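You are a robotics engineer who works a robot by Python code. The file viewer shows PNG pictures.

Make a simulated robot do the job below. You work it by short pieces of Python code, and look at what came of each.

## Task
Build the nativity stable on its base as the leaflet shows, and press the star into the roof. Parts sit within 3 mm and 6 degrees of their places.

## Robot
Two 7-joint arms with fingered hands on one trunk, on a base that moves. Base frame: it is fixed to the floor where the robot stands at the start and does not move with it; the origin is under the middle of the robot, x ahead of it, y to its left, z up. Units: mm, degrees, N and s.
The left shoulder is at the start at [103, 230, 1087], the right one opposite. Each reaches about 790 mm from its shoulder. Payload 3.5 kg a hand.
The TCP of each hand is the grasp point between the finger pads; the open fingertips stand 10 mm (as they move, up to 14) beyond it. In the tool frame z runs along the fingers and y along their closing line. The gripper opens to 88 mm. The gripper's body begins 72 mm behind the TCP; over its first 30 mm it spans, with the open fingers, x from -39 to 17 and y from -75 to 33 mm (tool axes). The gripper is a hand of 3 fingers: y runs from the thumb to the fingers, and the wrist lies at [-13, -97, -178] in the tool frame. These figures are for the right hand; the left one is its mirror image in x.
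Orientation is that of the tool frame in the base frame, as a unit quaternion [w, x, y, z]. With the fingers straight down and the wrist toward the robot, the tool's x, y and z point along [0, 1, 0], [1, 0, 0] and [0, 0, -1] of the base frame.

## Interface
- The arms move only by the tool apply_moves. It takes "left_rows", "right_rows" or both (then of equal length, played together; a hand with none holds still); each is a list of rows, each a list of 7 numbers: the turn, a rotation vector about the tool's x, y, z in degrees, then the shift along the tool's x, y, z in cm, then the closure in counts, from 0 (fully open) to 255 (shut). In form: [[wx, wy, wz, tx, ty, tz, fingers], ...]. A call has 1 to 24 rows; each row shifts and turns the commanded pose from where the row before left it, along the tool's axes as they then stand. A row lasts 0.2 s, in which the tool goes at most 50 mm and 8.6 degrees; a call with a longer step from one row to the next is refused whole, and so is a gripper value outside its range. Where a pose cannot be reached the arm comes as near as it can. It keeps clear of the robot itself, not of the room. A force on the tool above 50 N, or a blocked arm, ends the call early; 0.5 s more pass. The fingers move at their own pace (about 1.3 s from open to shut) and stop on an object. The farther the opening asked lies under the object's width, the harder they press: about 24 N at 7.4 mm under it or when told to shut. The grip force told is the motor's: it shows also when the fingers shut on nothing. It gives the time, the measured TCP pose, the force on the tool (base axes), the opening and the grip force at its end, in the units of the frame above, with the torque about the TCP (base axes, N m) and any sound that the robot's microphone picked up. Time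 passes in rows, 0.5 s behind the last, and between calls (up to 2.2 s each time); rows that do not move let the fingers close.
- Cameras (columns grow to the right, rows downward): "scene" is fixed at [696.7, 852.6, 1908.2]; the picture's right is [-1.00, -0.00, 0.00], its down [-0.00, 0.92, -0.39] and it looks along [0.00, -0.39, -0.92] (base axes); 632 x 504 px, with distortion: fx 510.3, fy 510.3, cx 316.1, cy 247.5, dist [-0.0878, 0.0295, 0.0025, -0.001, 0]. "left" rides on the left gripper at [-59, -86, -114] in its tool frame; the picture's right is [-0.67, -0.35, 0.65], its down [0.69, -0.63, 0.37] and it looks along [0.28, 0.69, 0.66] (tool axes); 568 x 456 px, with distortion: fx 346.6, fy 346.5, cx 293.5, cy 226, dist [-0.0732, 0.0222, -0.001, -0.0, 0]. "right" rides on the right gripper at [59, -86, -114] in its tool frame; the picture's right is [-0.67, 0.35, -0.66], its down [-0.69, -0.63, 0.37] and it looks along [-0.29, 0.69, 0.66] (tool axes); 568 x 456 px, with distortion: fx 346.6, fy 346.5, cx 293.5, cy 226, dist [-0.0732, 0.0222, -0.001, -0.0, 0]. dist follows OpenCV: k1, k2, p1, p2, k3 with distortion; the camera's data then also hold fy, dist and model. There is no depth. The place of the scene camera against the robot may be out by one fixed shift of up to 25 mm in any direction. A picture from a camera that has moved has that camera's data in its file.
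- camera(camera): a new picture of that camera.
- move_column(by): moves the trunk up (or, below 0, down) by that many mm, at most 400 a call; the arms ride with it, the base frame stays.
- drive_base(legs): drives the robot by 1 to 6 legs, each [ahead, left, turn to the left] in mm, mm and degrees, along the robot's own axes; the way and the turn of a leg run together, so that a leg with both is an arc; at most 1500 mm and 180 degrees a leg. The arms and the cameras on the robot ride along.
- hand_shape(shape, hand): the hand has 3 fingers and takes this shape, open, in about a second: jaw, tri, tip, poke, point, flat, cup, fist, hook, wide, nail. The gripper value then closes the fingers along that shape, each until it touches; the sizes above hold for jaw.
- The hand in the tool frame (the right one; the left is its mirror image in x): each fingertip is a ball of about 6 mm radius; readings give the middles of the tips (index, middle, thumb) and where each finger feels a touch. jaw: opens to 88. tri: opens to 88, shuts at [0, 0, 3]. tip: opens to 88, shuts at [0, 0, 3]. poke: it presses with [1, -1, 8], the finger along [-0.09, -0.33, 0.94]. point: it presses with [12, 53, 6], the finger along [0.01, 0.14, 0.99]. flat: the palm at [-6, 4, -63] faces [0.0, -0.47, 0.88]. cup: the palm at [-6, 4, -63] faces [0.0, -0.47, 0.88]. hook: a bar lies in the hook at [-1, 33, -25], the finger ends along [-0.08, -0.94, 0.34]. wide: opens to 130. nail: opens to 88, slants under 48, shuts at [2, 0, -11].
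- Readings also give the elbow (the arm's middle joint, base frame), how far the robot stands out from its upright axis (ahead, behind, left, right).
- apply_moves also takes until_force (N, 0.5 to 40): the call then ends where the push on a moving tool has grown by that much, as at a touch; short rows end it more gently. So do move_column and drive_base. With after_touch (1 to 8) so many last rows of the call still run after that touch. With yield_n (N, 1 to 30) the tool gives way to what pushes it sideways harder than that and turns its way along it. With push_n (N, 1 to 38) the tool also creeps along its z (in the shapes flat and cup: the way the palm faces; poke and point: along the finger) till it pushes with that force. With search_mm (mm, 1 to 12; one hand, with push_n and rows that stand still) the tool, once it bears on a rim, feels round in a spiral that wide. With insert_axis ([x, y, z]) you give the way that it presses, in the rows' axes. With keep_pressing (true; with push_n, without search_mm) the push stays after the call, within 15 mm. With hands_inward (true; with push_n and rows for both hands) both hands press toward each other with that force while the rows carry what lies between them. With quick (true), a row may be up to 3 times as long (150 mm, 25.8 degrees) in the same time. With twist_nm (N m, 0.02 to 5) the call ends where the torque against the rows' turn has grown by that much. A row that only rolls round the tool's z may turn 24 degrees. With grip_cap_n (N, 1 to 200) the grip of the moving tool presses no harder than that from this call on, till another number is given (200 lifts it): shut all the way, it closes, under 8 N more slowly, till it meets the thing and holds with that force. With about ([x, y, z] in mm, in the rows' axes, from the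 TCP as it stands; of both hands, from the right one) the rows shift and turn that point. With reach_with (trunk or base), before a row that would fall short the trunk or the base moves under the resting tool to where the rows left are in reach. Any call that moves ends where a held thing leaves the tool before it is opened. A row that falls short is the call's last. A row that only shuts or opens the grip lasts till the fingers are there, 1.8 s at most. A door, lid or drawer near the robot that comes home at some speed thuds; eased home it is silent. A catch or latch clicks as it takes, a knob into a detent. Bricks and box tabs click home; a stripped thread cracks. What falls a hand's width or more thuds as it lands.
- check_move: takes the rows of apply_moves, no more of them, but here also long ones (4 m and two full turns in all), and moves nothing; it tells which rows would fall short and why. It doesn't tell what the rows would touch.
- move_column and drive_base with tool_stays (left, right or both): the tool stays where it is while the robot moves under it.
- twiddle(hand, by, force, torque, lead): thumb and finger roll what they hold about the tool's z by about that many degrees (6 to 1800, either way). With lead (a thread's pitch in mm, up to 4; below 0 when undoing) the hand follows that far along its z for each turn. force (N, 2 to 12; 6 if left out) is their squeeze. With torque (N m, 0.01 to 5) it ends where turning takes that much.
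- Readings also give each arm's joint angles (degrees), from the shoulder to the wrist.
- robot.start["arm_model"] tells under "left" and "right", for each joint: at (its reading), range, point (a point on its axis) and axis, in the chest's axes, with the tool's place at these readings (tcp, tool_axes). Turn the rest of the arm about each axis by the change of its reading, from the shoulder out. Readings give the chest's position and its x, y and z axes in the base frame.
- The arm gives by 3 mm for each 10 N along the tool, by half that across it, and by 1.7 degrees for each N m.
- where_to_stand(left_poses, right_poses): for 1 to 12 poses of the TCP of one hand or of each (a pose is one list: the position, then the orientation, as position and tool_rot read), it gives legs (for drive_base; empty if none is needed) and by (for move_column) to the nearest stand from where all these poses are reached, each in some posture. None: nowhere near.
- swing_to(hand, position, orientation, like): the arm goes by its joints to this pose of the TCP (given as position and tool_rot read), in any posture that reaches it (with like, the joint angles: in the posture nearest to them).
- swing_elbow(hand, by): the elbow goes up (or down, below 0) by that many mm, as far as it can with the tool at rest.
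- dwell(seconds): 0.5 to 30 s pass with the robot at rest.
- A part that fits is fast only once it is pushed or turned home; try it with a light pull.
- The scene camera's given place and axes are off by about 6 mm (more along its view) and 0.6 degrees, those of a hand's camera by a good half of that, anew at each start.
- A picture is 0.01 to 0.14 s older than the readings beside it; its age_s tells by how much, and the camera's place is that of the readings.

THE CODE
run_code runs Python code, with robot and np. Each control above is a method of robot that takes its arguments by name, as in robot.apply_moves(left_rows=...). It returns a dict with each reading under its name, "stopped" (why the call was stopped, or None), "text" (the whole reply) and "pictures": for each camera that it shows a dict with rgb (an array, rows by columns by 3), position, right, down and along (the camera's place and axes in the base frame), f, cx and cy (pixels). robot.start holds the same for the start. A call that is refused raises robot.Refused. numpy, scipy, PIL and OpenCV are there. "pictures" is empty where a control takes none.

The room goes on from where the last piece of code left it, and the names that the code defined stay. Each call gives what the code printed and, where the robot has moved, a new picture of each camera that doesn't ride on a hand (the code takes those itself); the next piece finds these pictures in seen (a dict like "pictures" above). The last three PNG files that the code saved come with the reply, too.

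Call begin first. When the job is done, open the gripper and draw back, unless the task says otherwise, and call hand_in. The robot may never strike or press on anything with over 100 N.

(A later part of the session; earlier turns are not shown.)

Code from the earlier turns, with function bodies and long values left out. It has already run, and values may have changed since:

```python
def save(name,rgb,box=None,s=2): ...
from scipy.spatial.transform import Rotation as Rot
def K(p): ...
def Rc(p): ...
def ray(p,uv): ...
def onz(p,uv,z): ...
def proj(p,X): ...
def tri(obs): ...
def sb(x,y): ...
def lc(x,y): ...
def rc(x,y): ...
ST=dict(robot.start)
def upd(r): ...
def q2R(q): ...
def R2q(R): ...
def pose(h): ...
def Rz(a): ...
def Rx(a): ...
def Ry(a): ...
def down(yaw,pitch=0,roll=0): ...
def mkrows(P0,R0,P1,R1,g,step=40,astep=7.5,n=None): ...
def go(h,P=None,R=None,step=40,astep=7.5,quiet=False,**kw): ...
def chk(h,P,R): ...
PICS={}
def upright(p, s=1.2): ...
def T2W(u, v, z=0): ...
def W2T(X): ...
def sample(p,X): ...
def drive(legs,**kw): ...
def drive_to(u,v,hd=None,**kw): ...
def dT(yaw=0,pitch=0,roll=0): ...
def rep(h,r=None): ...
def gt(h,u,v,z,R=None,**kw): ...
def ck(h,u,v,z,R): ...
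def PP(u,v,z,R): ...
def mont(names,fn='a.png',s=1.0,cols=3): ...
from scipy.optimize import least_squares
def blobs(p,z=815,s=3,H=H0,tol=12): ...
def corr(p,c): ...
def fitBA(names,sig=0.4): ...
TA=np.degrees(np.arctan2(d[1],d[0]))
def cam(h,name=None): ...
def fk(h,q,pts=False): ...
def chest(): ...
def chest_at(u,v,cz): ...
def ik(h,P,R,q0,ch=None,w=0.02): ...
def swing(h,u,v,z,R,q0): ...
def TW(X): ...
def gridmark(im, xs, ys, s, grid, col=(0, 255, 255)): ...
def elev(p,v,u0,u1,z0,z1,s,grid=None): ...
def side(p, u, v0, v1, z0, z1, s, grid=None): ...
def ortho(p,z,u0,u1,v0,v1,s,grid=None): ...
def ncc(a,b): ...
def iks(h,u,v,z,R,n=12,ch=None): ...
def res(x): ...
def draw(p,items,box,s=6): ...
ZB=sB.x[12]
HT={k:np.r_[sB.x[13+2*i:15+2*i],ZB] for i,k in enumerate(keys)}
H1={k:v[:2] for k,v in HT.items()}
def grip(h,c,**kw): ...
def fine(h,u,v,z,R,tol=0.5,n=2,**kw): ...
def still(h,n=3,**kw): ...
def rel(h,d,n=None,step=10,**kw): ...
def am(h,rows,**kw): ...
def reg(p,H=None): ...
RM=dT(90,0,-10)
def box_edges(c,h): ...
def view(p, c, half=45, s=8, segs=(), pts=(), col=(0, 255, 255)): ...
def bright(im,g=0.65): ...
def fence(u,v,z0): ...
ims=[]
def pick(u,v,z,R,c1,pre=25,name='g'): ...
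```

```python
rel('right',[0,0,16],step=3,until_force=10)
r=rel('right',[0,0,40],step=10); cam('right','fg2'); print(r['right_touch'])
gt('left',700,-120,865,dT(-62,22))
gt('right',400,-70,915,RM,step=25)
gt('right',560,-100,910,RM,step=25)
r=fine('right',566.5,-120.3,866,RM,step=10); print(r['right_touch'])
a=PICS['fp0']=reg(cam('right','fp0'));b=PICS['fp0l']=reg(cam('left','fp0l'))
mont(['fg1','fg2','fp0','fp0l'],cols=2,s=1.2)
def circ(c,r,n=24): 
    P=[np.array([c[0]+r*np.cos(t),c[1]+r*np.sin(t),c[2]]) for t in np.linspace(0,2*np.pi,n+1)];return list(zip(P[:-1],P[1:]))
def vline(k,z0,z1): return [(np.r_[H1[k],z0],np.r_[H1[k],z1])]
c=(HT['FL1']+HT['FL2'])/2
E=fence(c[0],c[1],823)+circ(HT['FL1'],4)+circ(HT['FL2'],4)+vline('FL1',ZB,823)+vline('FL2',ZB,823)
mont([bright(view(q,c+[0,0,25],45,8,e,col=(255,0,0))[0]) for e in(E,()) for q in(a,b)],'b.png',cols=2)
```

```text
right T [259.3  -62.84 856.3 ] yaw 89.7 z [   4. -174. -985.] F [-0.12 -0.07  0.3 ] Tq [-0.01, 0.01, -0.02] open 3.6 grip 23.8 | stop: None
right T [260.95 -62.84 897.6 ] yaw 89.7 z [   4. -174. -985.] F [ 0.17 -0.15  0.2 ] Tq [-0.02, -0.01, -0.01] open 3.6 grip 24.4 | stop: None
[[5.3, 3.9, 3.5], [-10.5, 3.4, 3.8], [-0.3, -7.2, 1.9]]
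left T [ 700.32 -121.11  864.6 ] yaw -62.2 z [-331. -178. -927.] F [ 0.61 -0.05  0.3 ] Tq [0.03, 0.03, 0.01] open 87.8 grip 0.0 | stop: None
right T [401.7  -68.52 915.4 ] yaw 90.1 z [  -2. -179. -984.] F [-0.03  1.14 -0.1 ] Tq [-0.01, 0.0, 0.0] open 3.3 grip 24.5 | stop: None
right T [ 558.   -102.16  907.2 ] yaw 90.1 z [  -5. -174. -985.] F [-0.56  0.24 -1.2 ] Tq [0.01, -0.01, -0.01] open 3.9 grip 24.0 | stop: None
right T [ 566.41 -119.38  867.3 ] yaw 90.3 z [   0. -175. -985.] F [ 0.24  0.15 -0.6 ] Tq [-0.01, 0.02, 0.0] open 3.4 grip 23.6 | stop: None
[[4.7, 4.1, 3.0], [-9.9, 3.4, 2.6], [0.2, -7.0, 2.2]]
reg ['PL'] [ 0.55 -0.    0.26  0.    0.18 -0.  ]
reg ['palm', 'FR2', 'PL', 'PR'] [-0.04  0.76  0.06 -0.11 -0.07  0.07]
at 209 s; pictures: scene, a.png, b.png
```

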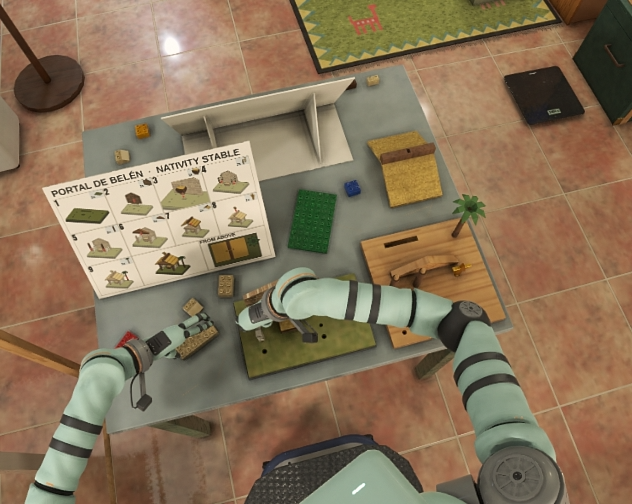

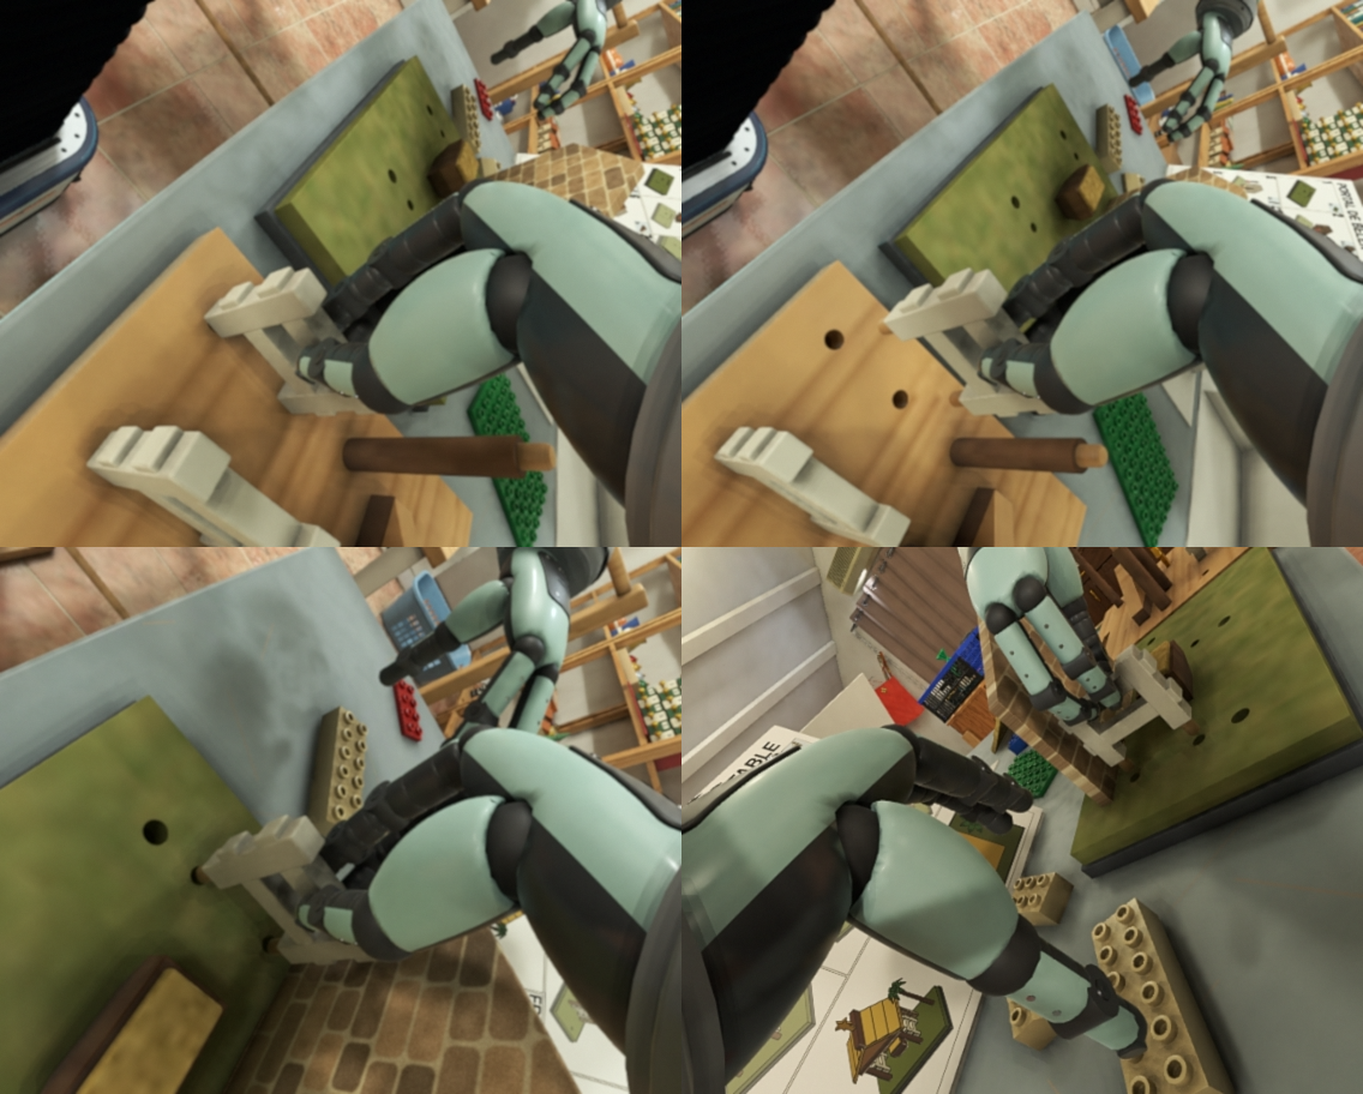

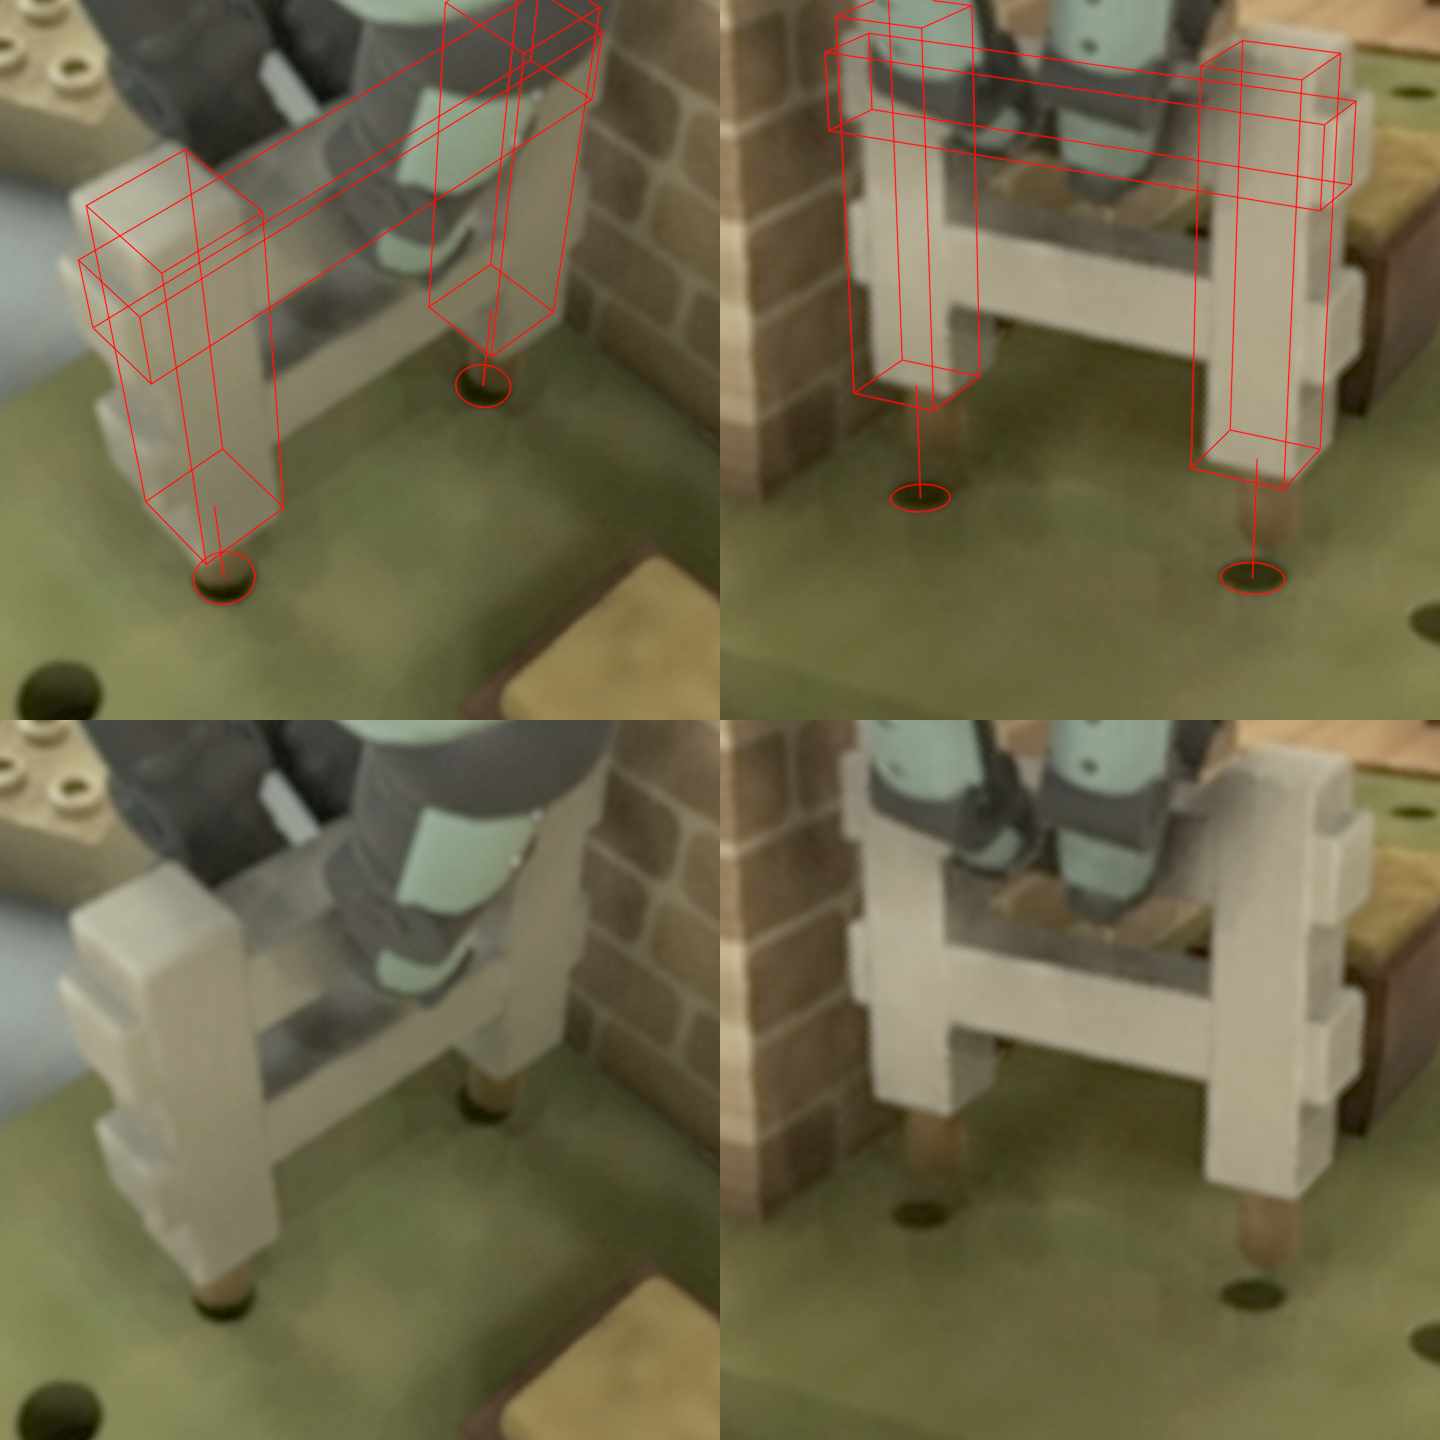

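```python
def fitpose(obs,c0,rprior=5,rot=True):
    # obs: (pic, pixel, model point); returns table position of the model's origin and its rotation vector (table axes)
    def f(x):
        R=Rot.from_rotvec(x[3:],degrees=True).as_matrix()
        return np.r_[np.concatenate([proj(p,T2W(*(x[:3]+R@np.array(m,float))))[0]-uv for p,uv,m in obs]),x[3:]/rprior]
    s=least_squares(f,np.r_[c0,0,0,0.]);print('pos',s.x[:3],'rot',s.x[3:],'rms px %.2f'%np.sqrt(np.mean(s.fun[:-3]**2)));return s.x
ba=view(a,c+[0,0,25],45,8)[1];bb=view(b,c+[0,0,25],45,8)[1]
obs=[(a,ba(*uv),m) for uv,m in[((205,568),(-6,30,0)),((279,520),(-6,18,0)),((500,360),(-6,-18,0)),((563,320),(-6,-30,0)),((70,192),(6,30,50)),((168,140),(6,18,50))]]
obs+=[(b,bb(*uv),m) for uv,m in[((578,479),(6,30,0)),((487,460),(6,18,0)),((614,440),(-6,30,0)),((228,397),(6,-18,0)),((155,379),(6,-30,0)),((633,35),(-6,30,50))]]
x=fitpose(obs,[c[0],c[1],823]);print(c)
R=Rot.from_rotvec(x[3:],degrees=True).as_matrix()
for k,m in[('FL2',[0,24,-10]),('FL1',[0,-24,-10])]: print(k,x[:3]+R@m-HT[k])
```

```text
pos [ 563.48 -121.38  824.51] rot [ 0.05  2.85 -1.42] rms px 0.69
[ 565.56 -122.7   806.29]
FL2 [-1.9   1.23  8.23]
FL1 [-3.26  1.44  8.22]
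at 209 s; pictures: none, as the robot has not moved
```

```python
def correct(x,target,gain=1.0,h='right'):
    P,R=pose(h);Pt=W2T(P);Ri=Rot.from_rotvec(-gain*x[3:],degrees=True).as_matrix()
    Pn=np.array(target)+Ri@(Pt-x[:3]);Rn=Rz(TA)@Ri@Rz(-TA)@R
    print('to',Pn);return go(h,T2W(*Pn),Rn,step=3,astep=1.5)
def look2(name,c,E=(),half=45,s=8,fn='b.png',both=False):
    global a,b,ba,bb
    a=PICS[name]=reg(cam('right',name));b=PICS[name+'l']=reg(cam('left',name+'l'))
    ba=view(a,c,half,s)[1];bb=view(b,c,half,s)[1]
    mont([bright(view(q,c,half,s,e,col=(255,0,0))[0]) for e in((E,()) if both else (E,)) for q in(a,b)],fn,cols=2)
correct(x,[c[0],c[1],820.5],gain=0.9)
look2('fp1',c+[0,0,25],fence(c[0],c[1],820.5)+circ(HT['FL1'],4)+circ(HT['FL2'],4)+vline('FL1',ZB,820)+vline('FL2',ZB,820),both=True)
```

```text
to [ 566.53 -120.63  863.38]
right T [ 566.92 -120.23  862.9 ] yaw 91.2 z [  50. -172. -984.] F [ 0.17  0.27 -0.1 ] Tq [0.03, 0.0, -0.07] open 3.4 grip 23.8 | stop: None
reg ['PL'] [ 0.16  0.2   0.07 -0.05  0.05 -0.03]
reg ['palm', 'FR2', 'PL', 'PR'] [-0.04  0.79  0.06 -0.11 -0.07  0.07]
at 210 s; pictures: scene, b.png
```

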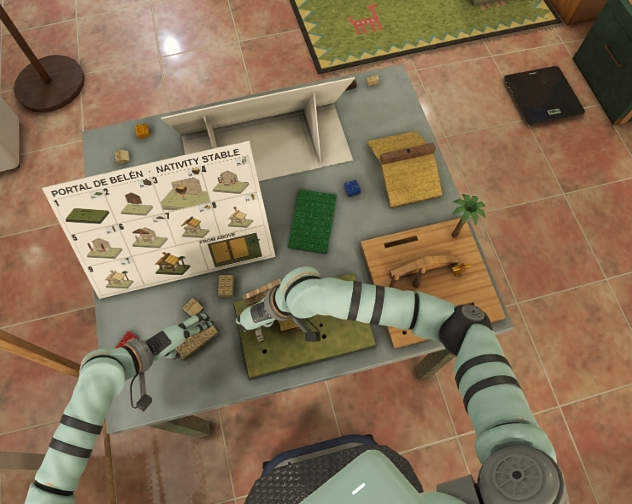

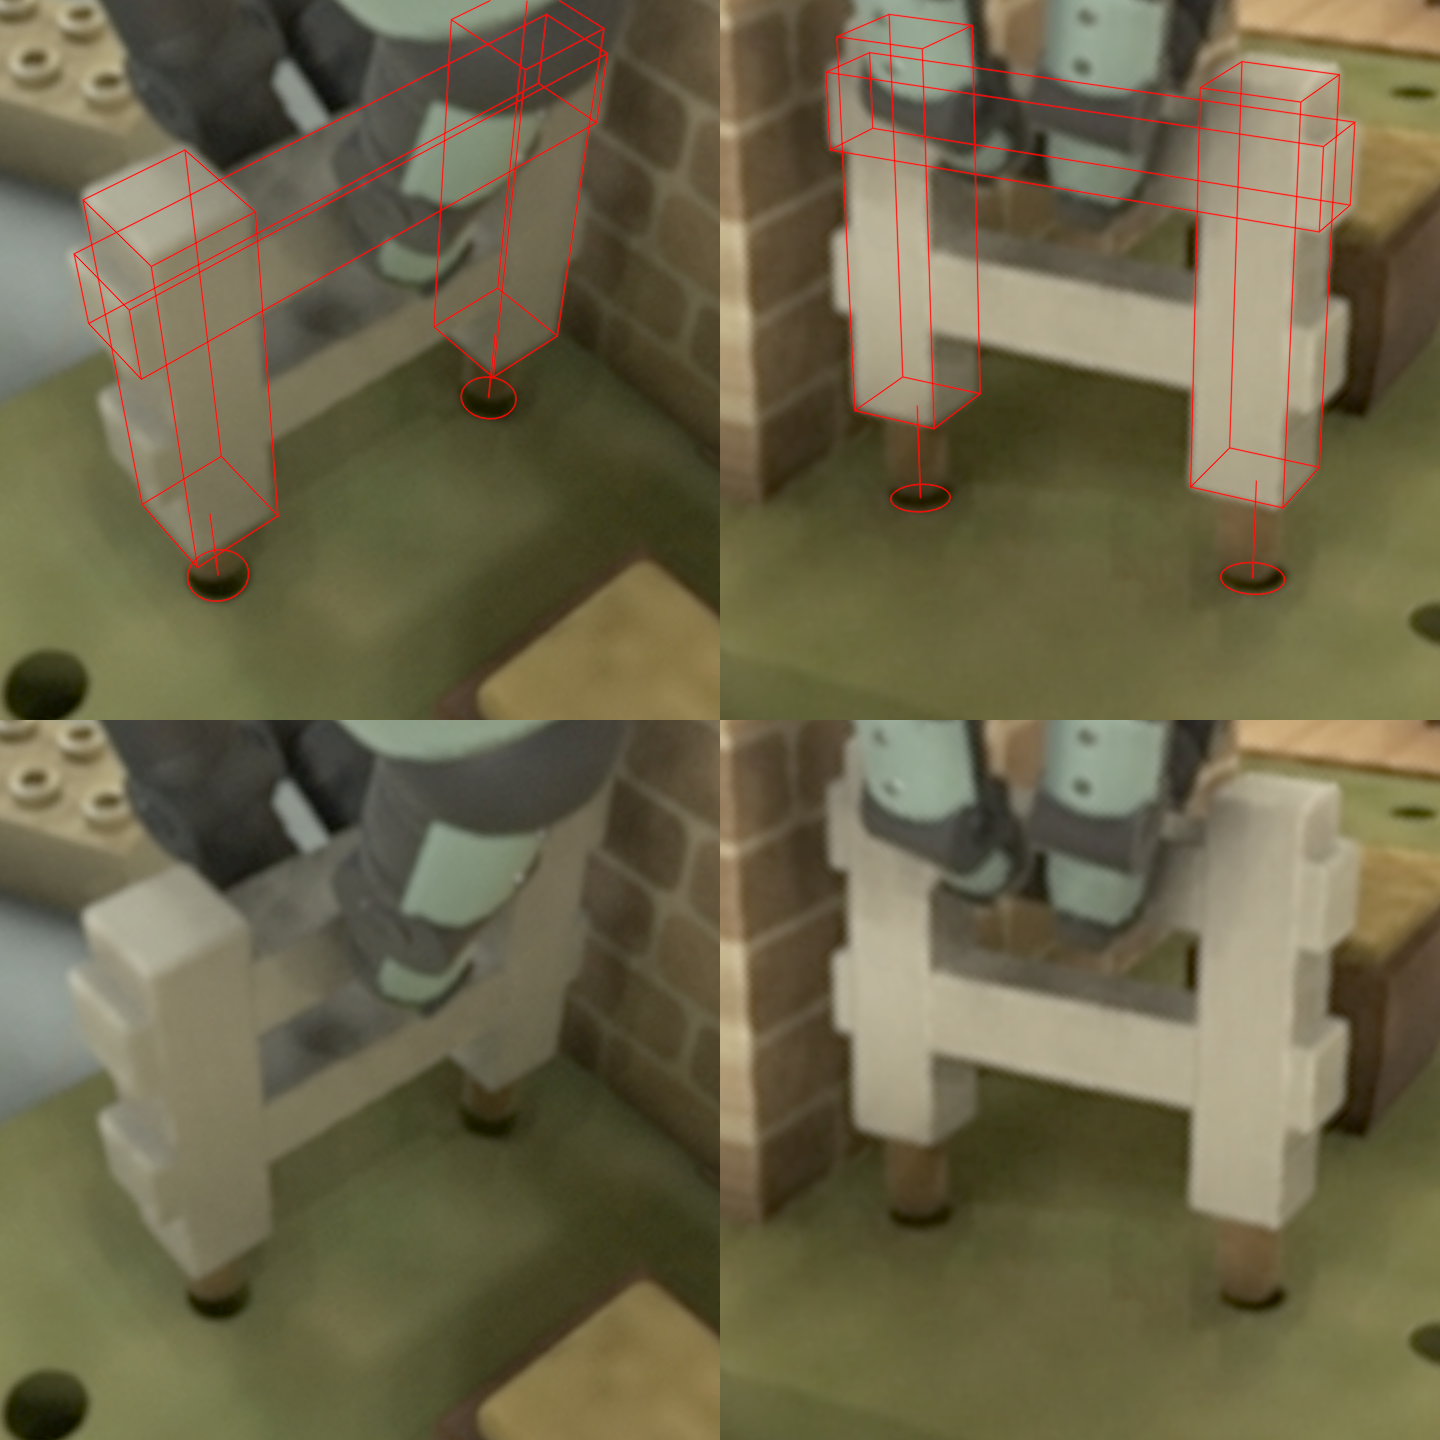

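```python
r=rel('right',[0,0,-18],step=1.5,until_force=5)
look2('fp2',c+[0,0,25],fence(c[0],c[1],ZB))
```

```text
> stopped in row 12 (right hand): the force on the tool changed by as much as was asked; the commanded pose now lies on the row's line, as far along as the tool got
right T [ 567.63 -121.95  849.1 ] yaw 91.2 z [  50. -172. -984.] F [0.05 0.61 1.9 ] Tq [0.0, 0.05, 0.01] open 3.4 grip 24.0 | stop: stopped in row 12 (right hand): the force on the tool changed by as much as was asked; the commanded pose now lies on the row's line, as far along as the tool got
reg ['PL'] [ 0.24  0.44  0.1  -0.11  0.07 -0.05]
reg ['palm', 'FR2', 'PL', 'PR'] [-0.07  0.88  0.12 -0.11 -0.07  0.09]
at 212 s; pictures: scene, b.png
```

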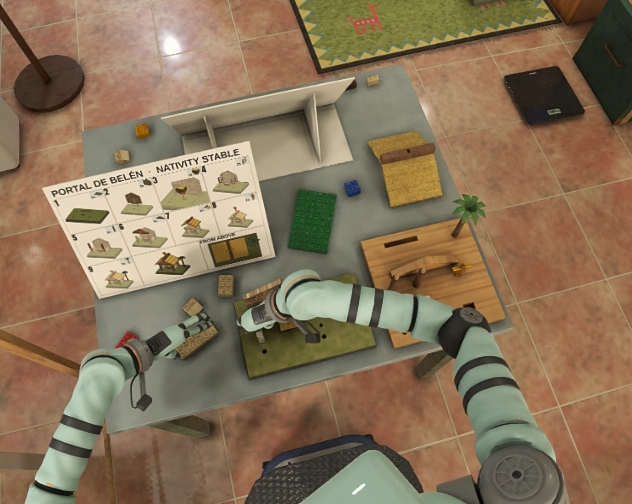

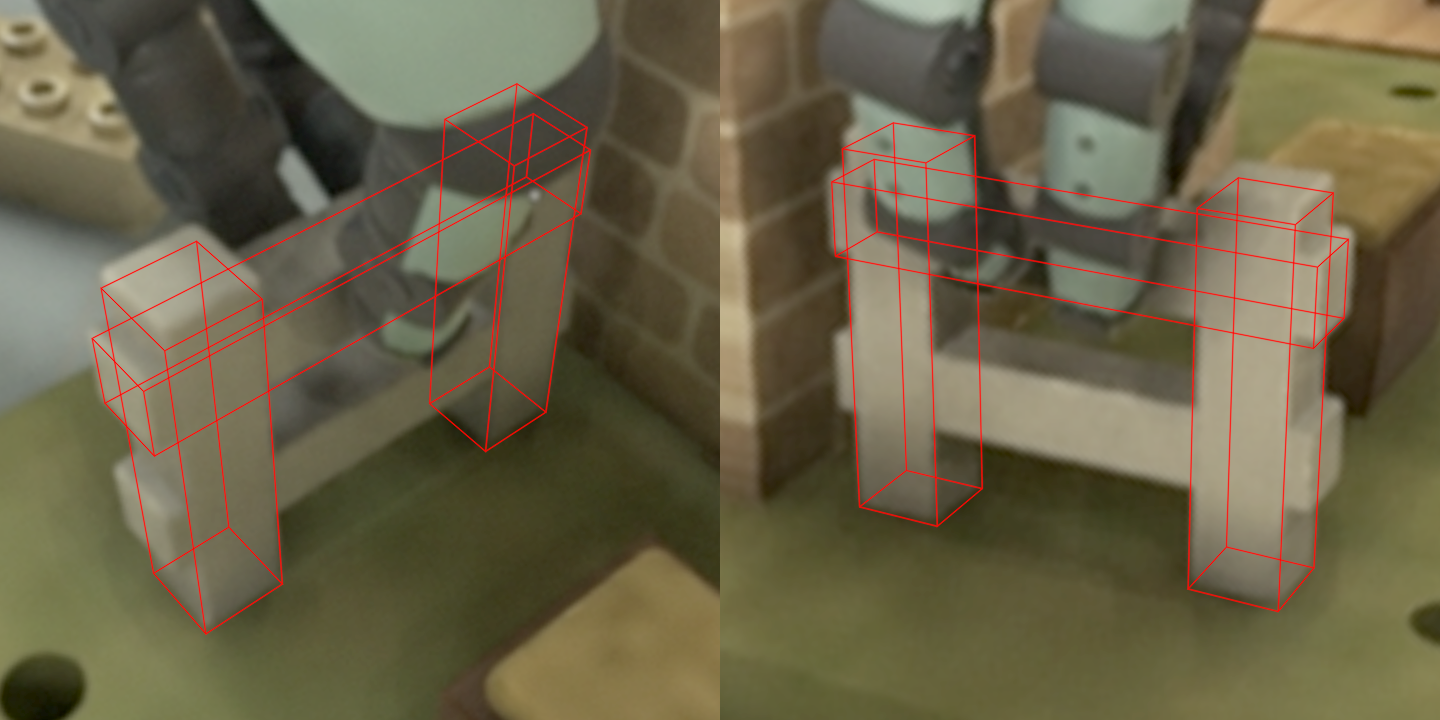

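```python
rel('right',[0,0,-2],n=2); rel('right',[0,0,2],n=1)
grip('right',175)
rel('right',[0,5,55],step=10)
gt('right',480,-60,925,RM)
grip('right',165)
gt('right',200,-55,915,RM)
ck('left',620,-40,890,dT(-35,15))
Pg,Rg=pick(200,-63,841.8,RM,200,name='fg')
rel('right',[0,0,16],step=3,until_force=10)
r=rel('right',[0,0,40],step=10); cam('right','fg2'); print(r['right_touch'])
mont(['fg1','fg2'],cols=2,s=1.2)
```

```text
right T [ 567.72 -121.98  848.9 ] yaw 91.1 z [  50. -172. -984.] F [0.6  1.19 3.8 ] Tq [-0.02, 0.02, -0.03] open 3.4 grip 23.8 | stop: None
right T [ 567.65 -122.27  849.1 ] yaw 91.2 z [  50. -172. -984.] F [0.29 1.16 1.9 ] Tq [0.0, 0.02, -0.03] open 3.4 grip 23.8 | stop: None
right T [ 567.75 -122.29  848.6 ] yaw 91.2 z [  50. -172. -984.] F [-0.63 -0.05 -0.1 ] Tq [0.02, -0.02, 0.02] open 28.7 grip 0.1 | stop: None
right T [ 566.93 -116.42  903.5 ] yaw 91.2 z [  50. -172. -984.] F [ 0.49 -0.12  0.4 ] Tq [-0.05, 0.03, -0.02] open 29.1 grip 0.2 | stop: None
right T [480.85 -60.5  923.6 ] yaw 89.9 z [  -4. -173. -985.] F [-0.49  0.12  0.4 ] Tq [-0.01, -0.01, 0.01] open 29.2 grip 0.1 | stop: None
right T [480.61 -60.24 924.1 ] yaw 90.0 z [  -3. -172. -985.] F [-0.17 -0.68 -0.7 ] Tq [0.02, 0.0, 0.03] open 32.0 grip 0.0 | stop: None
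right T [198.72 -55.78 916.2 ] yaw 90.1 z [   4. -174. -985.] F [-0.41 -0.41 -0.1 ] Tq [0.03, 0.0, 0.04] open 32.4 grip 0.1 | stop: None
every row is in reach
left fingertips at the last pose, as now bent (base frame): [[843.0, 634.0, 900.0], [855.0, 628.0, 899.0], [882.0, 722.0, 875.0]]
right T [201.01 -60.67 865.5 ] yaw 90.1 z [  -6. -170. -985.] F [ 0.61 -0.05 -0.3 ] Tq [-0.03, -0.01, 0.01] open 32.4 grip 0.1 | stop: None
right T [201.16 -62.98 841.8 ] yaw 90.0 z [   2. -173. -985.] F [ 0.17 -0.56  0.4 ] Tq [-0.01, 0.0, 0.0] open 32.4 grip 0.0 | stop: None
right T [201.21 -63.19 841.8 ] yaw 90.0 z [   2. -173. -985.] F [-0.32  0.8   0.8 ] Tq [-0.02, 0.0, -0.01] open 17.5 grip 0.0 | stop: None
right T [201.31 -63.22 841.7 ] yaw 90.0 z [   2. -173. -985.] F [-0.27 -0.24  0.7 ] Tq [-0.01, -0.02, -0.02] open 4.7 grip 24.1 | stop: None
right T [201.4  -63.24 841.8 ] yaw 90.0 z [   2. -173. -985.] F [-0.02 -0.51 -0.4 ] Tq [0.02, -0.03, 0.02] open 4.2 grip 24.2 | stop: None
[[4.4, 5.5, 4.2], [-8.3, 5.2, 3.1], [0.1, -6.2, 2.0]] [0.0, 0.02, -0.12]
right T [200.34 -63.39 857.7 ] yaw 90.1 z [   1. -176. -984.] F [-1.48 -0.97 -0.3 ] Tq [0.01, 0.0, -0.01] open 4.2 grip 24.0 | stop: None
right T [200.63 -63.46 896.8 ] yaw 90.1 z [   1. -176. -984.] F [0.05 0.61 0.6 ] Tq [-0.01, 0.07, -0.01] open 3.9 grip 24.6 | stop: None
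[[4.4, 4.8, 4.3], [-10.9, 5.4, 2.7], [0.7, -6.4, 2.1]]
at 231 s; pictures: scene, a.png
```

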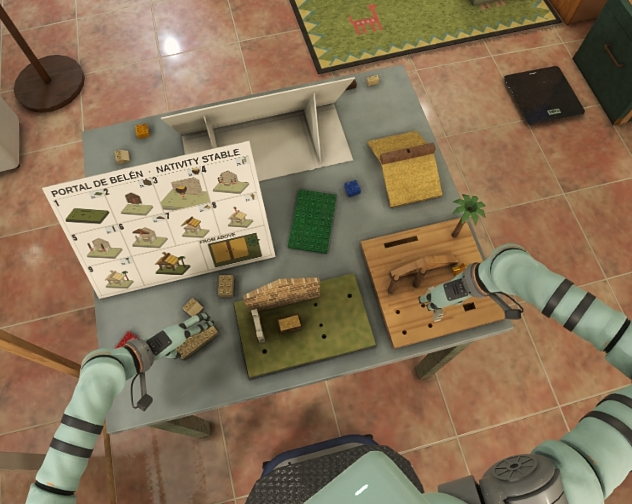

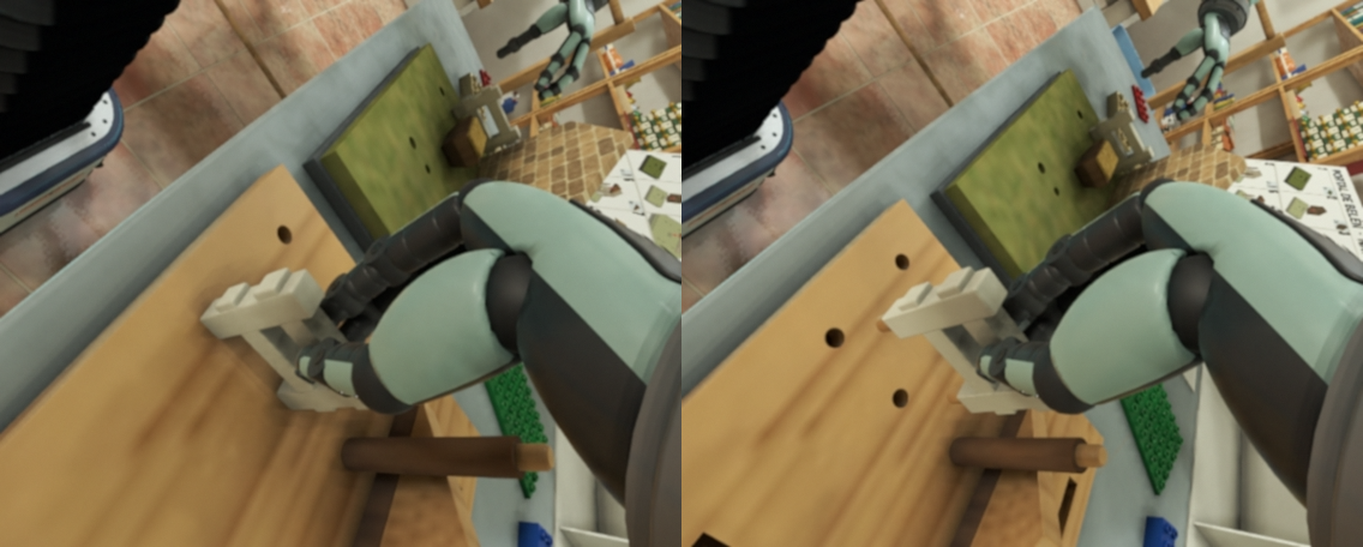

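```python
gt('left',690,-60,900,dT(-50,18))
gt('left',610,-40,895,dT(-42,15))
gt('right',380,-70,905,RM,step=25)
gt('right',433,-115,895,RM,step=20)
RF=Rz(TA)@Ry(-2)@Rz(-TA)@RM
r=fine('right',433.5,-121,866,RF,step=10); print(r['right_touch'])
c=(HT['FR1']+HT['FR2'])/2
look2('fq0',c+[0,0,25],fence(c[0],c[1],823)+circ(HT['FR1'],4)+circ(HT['FR2'],4)+vline('FR1',ZB,823)+vline('FR2',ZB,823),both=True)
mont(['fq0','fq0l'],cols=2,s=1.2)
```

```text
left T [688.9 -60.7 900.1] yaw -49.9 z [-232. -198. -952.] F [ 0.1  -0.44 -0.1 ] Tq [-0.01, -0.01, -0.01] open 87.8 grip 0.1 | stop: None
left T [610.31 -39.39 894.9 ] yaw -42.0 z [-177. -193. -965.] F [ 0.32  0.02 -0.4 ] Tq [0.04, -0.01, 0.0] open 87.8 grip 0.0 | stop: None
right T [379.98 -69.74 904.4 ] yaw 90.0 z [   2. -173. -985.] F [ 0.82  0.83 -0.3 ] Tq [0.01, -0.03, 0.0] open 4.0 grip 23.6 | stop: None
right T [ 432.52 -116.33  896.9 ] yaw 90.0 z [   2. -173. -985.] F [-0.19  0.05 -0.4 ] Tq [0.0, 0.0, -0.02] open 4.0 grip 24.0 | stop: None
right T [ 433.55 -120.5   864.3 ] yaw 90.2 z [  39. -179. -983.] F [ 1.07  0.56 -1.1 ] Tq [-0.04, 0.02, -0.02] open 4.0 grip 24.5 | stop: None
[[4.6, 5.2, 3.9], [-8.4, 5.0, 3.7], [0.7, -5.8, 2.0]]
reg ['FR2', 'PR', 'PL'] [-0.25 -0.93  0.99  0.01 -0.04 -0.09]
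reg ['FR2', 'PR', 'PL'] [-0.06  0.18  0.35 -0.19 -0.05  0.07]
at 240 s; pictures: scene, b.png, a.png
```

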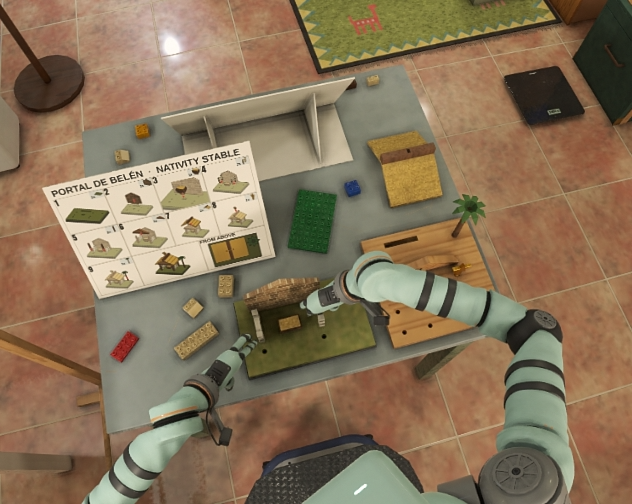

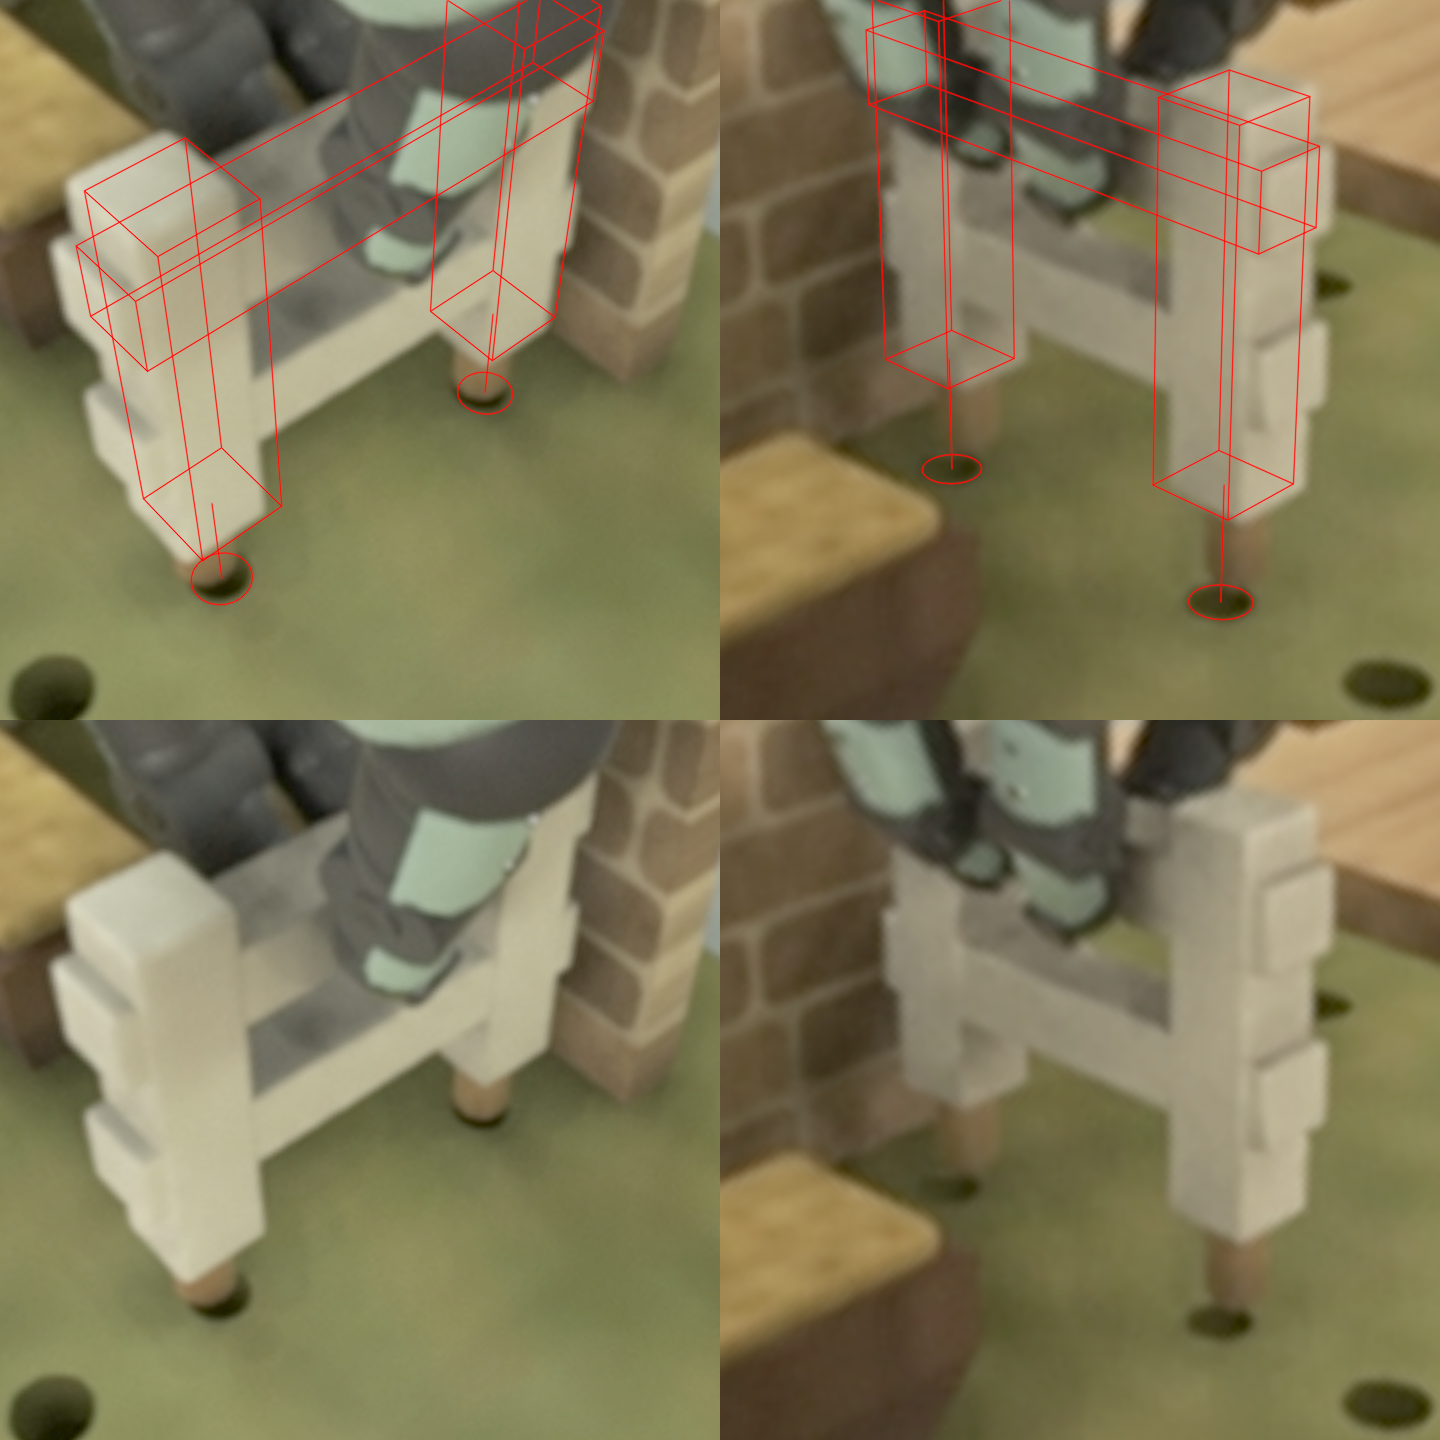

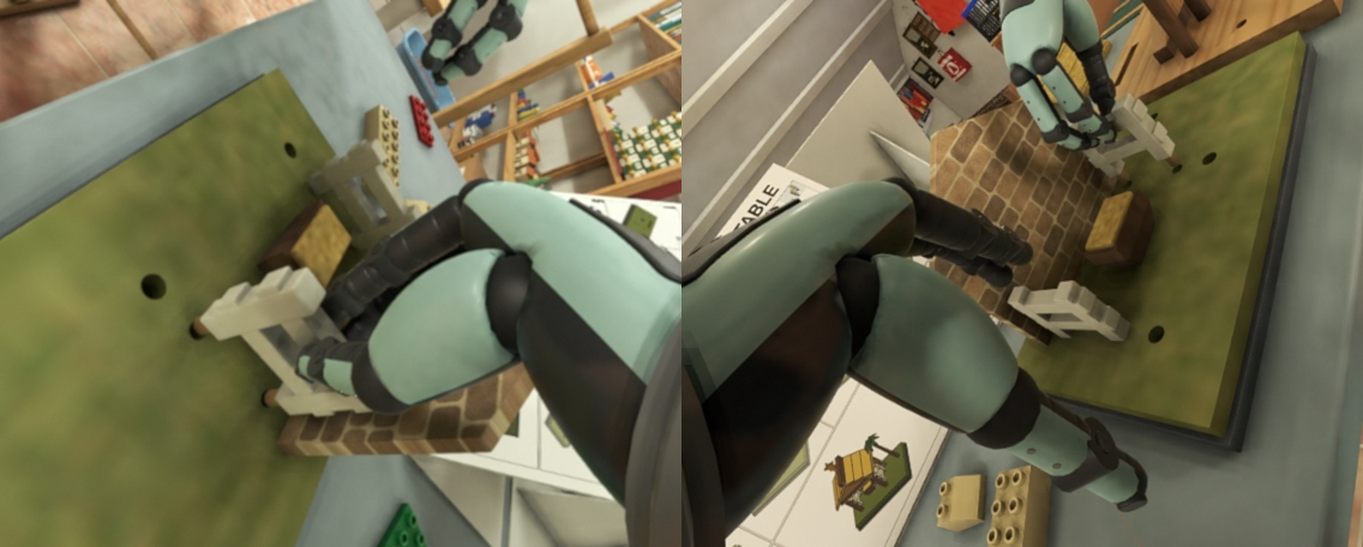

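```python
obs=[(a,ba(*uv),m) for uv,m in[((189,567),(-6,30,0)),((265,512),(-6,18,0)),((484,367),(-6,-18,0)),((551,325),(-6,-30,0)),((65,180),(6,30,51)),((165,128),(6,18,51))]]
obs+=[(b,bb(*uv),m) for uv,m in[((522,526),(6,30,0)),((449,485),(6,18,0)),((586,487),(-6,30,0)),((241,390),(6,-18,0)),((181,360),(6,-30,0)),((308,361),(-6,-18,0)),((597,86),(-6,30,51))]]
x=fitpose(obs,[c[0],c[1],823]);print(c)
correct(x,[c[0],c[1],820.5],gain=0.8)
look2('fq1',c+[0,0,25],fence(c[0],c[1],820.5)+circ(HT['FR1'],4)+circ(HT['FR2'],4)+vline('FR1',ZB,820)+vline('FR2',ZB,820))
```

```text
pos [ 432.7  -121.18  823.48] rot [ 0.41  0.96 -0.79] rms px 0.36
[ 433.1  -123.19  806.29]
to [ 433.39 -122.26  861.33]
right T [ 433.16 -121.64  861.6 ] yaw 90.6 z [  48. -177. -983.] F [-0.2   0.87  0.1 ] Tq [-0.01, 0.04, -0.03] open 4.0 grip 23.8 | stop: None
reg ['PR', 'PL'] [ 0.06 -0.12  0.37 -0.03 -0.03 -0.04]
reg ['PR', 'PL'] [-0.06  0.23  0.24 -0.15 -0.08  0.04]
at 240 s; pictures: scene, b.png
```

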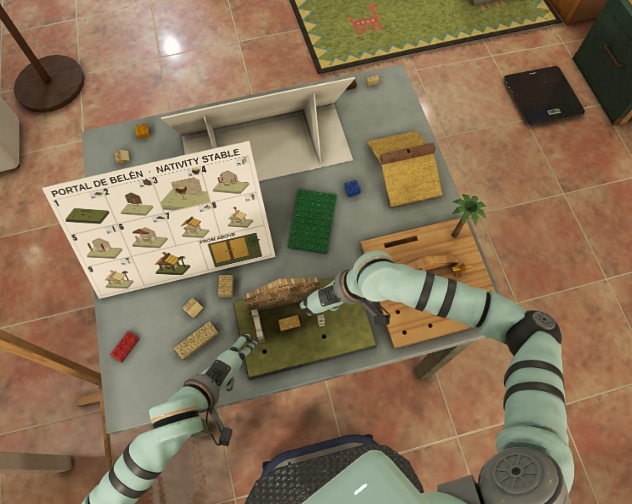

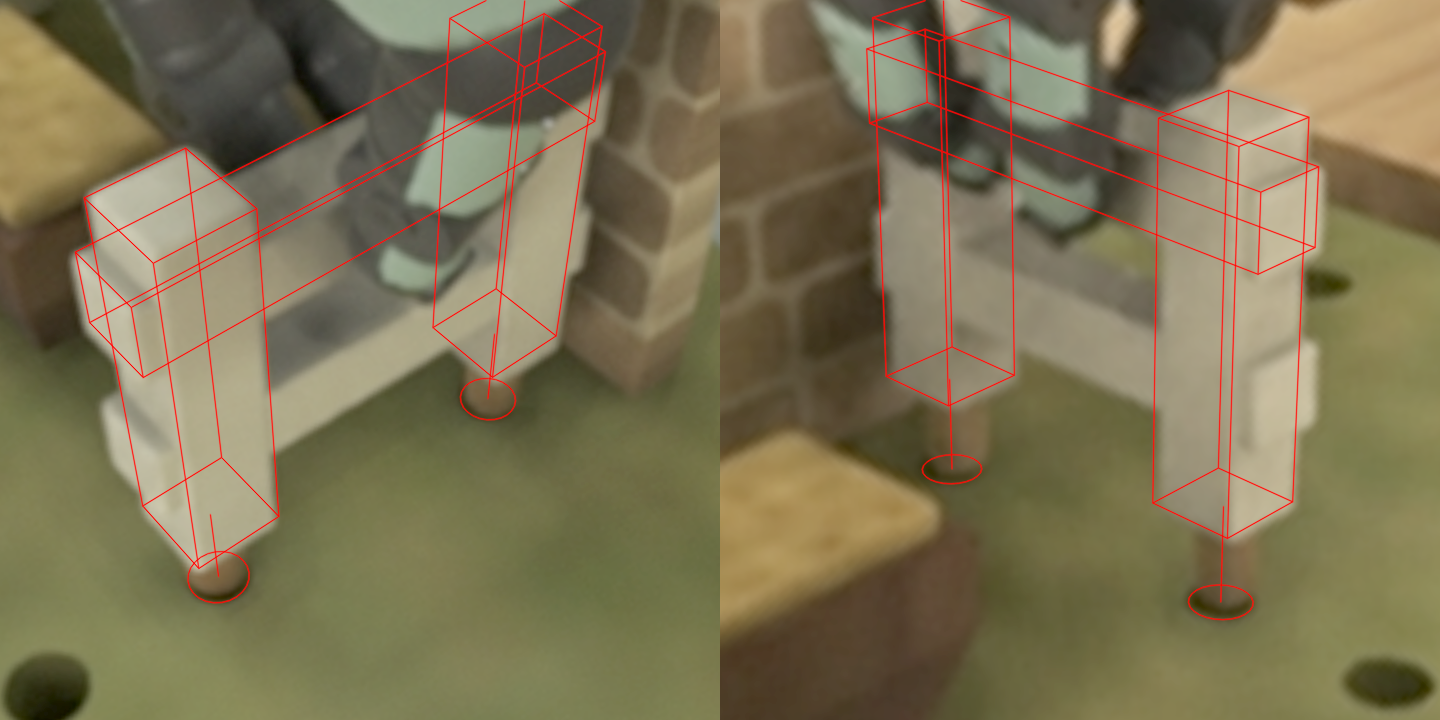

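```python
rel('right',[0.6,0,-1],n=1)
r=rel('right',[0,0,-17],step=1.5,until_force=5)
look2('fq2',c+[0,0,25],fence(c[0],c[1],ZB))
```

```text
right T [ 433.26 -122.07  860.1 ] yaw 90.6 z [  48. -177. -983.] F [-0.15  0.24 -0.6 ] Tq [0.0, 0.0, -0.01] open 4.0 grip 23.8 | stop: None
  > stopped in row 11 (right hand): the force on the tool changed by as much as was asked; the commanded pose now lies on the row's line, as far along as the tool got
right T [ 433.99 -121.63  849.4 ] yaw 90.6 z [  48. -177. -983.] F [0.63 1.29 1.3 ] Tq [-0.01, -0.07, 0.04] open 4.0 grip 23.5 | stop: stopped in row 11 (right hand): the force on the tool changed by as much as was asked; the commanded pose now lies on the row's line, as far along as the tool got
reg ['PR', 'PL'] [ 0.48 -0.68  0.69  0.01  0.09  0.05]
reg ['PL', 'PR'] [-0.07  0.24  0.23 -0.15 -0.08  0.04]
at 243 s; pictures: scene, b.png
```

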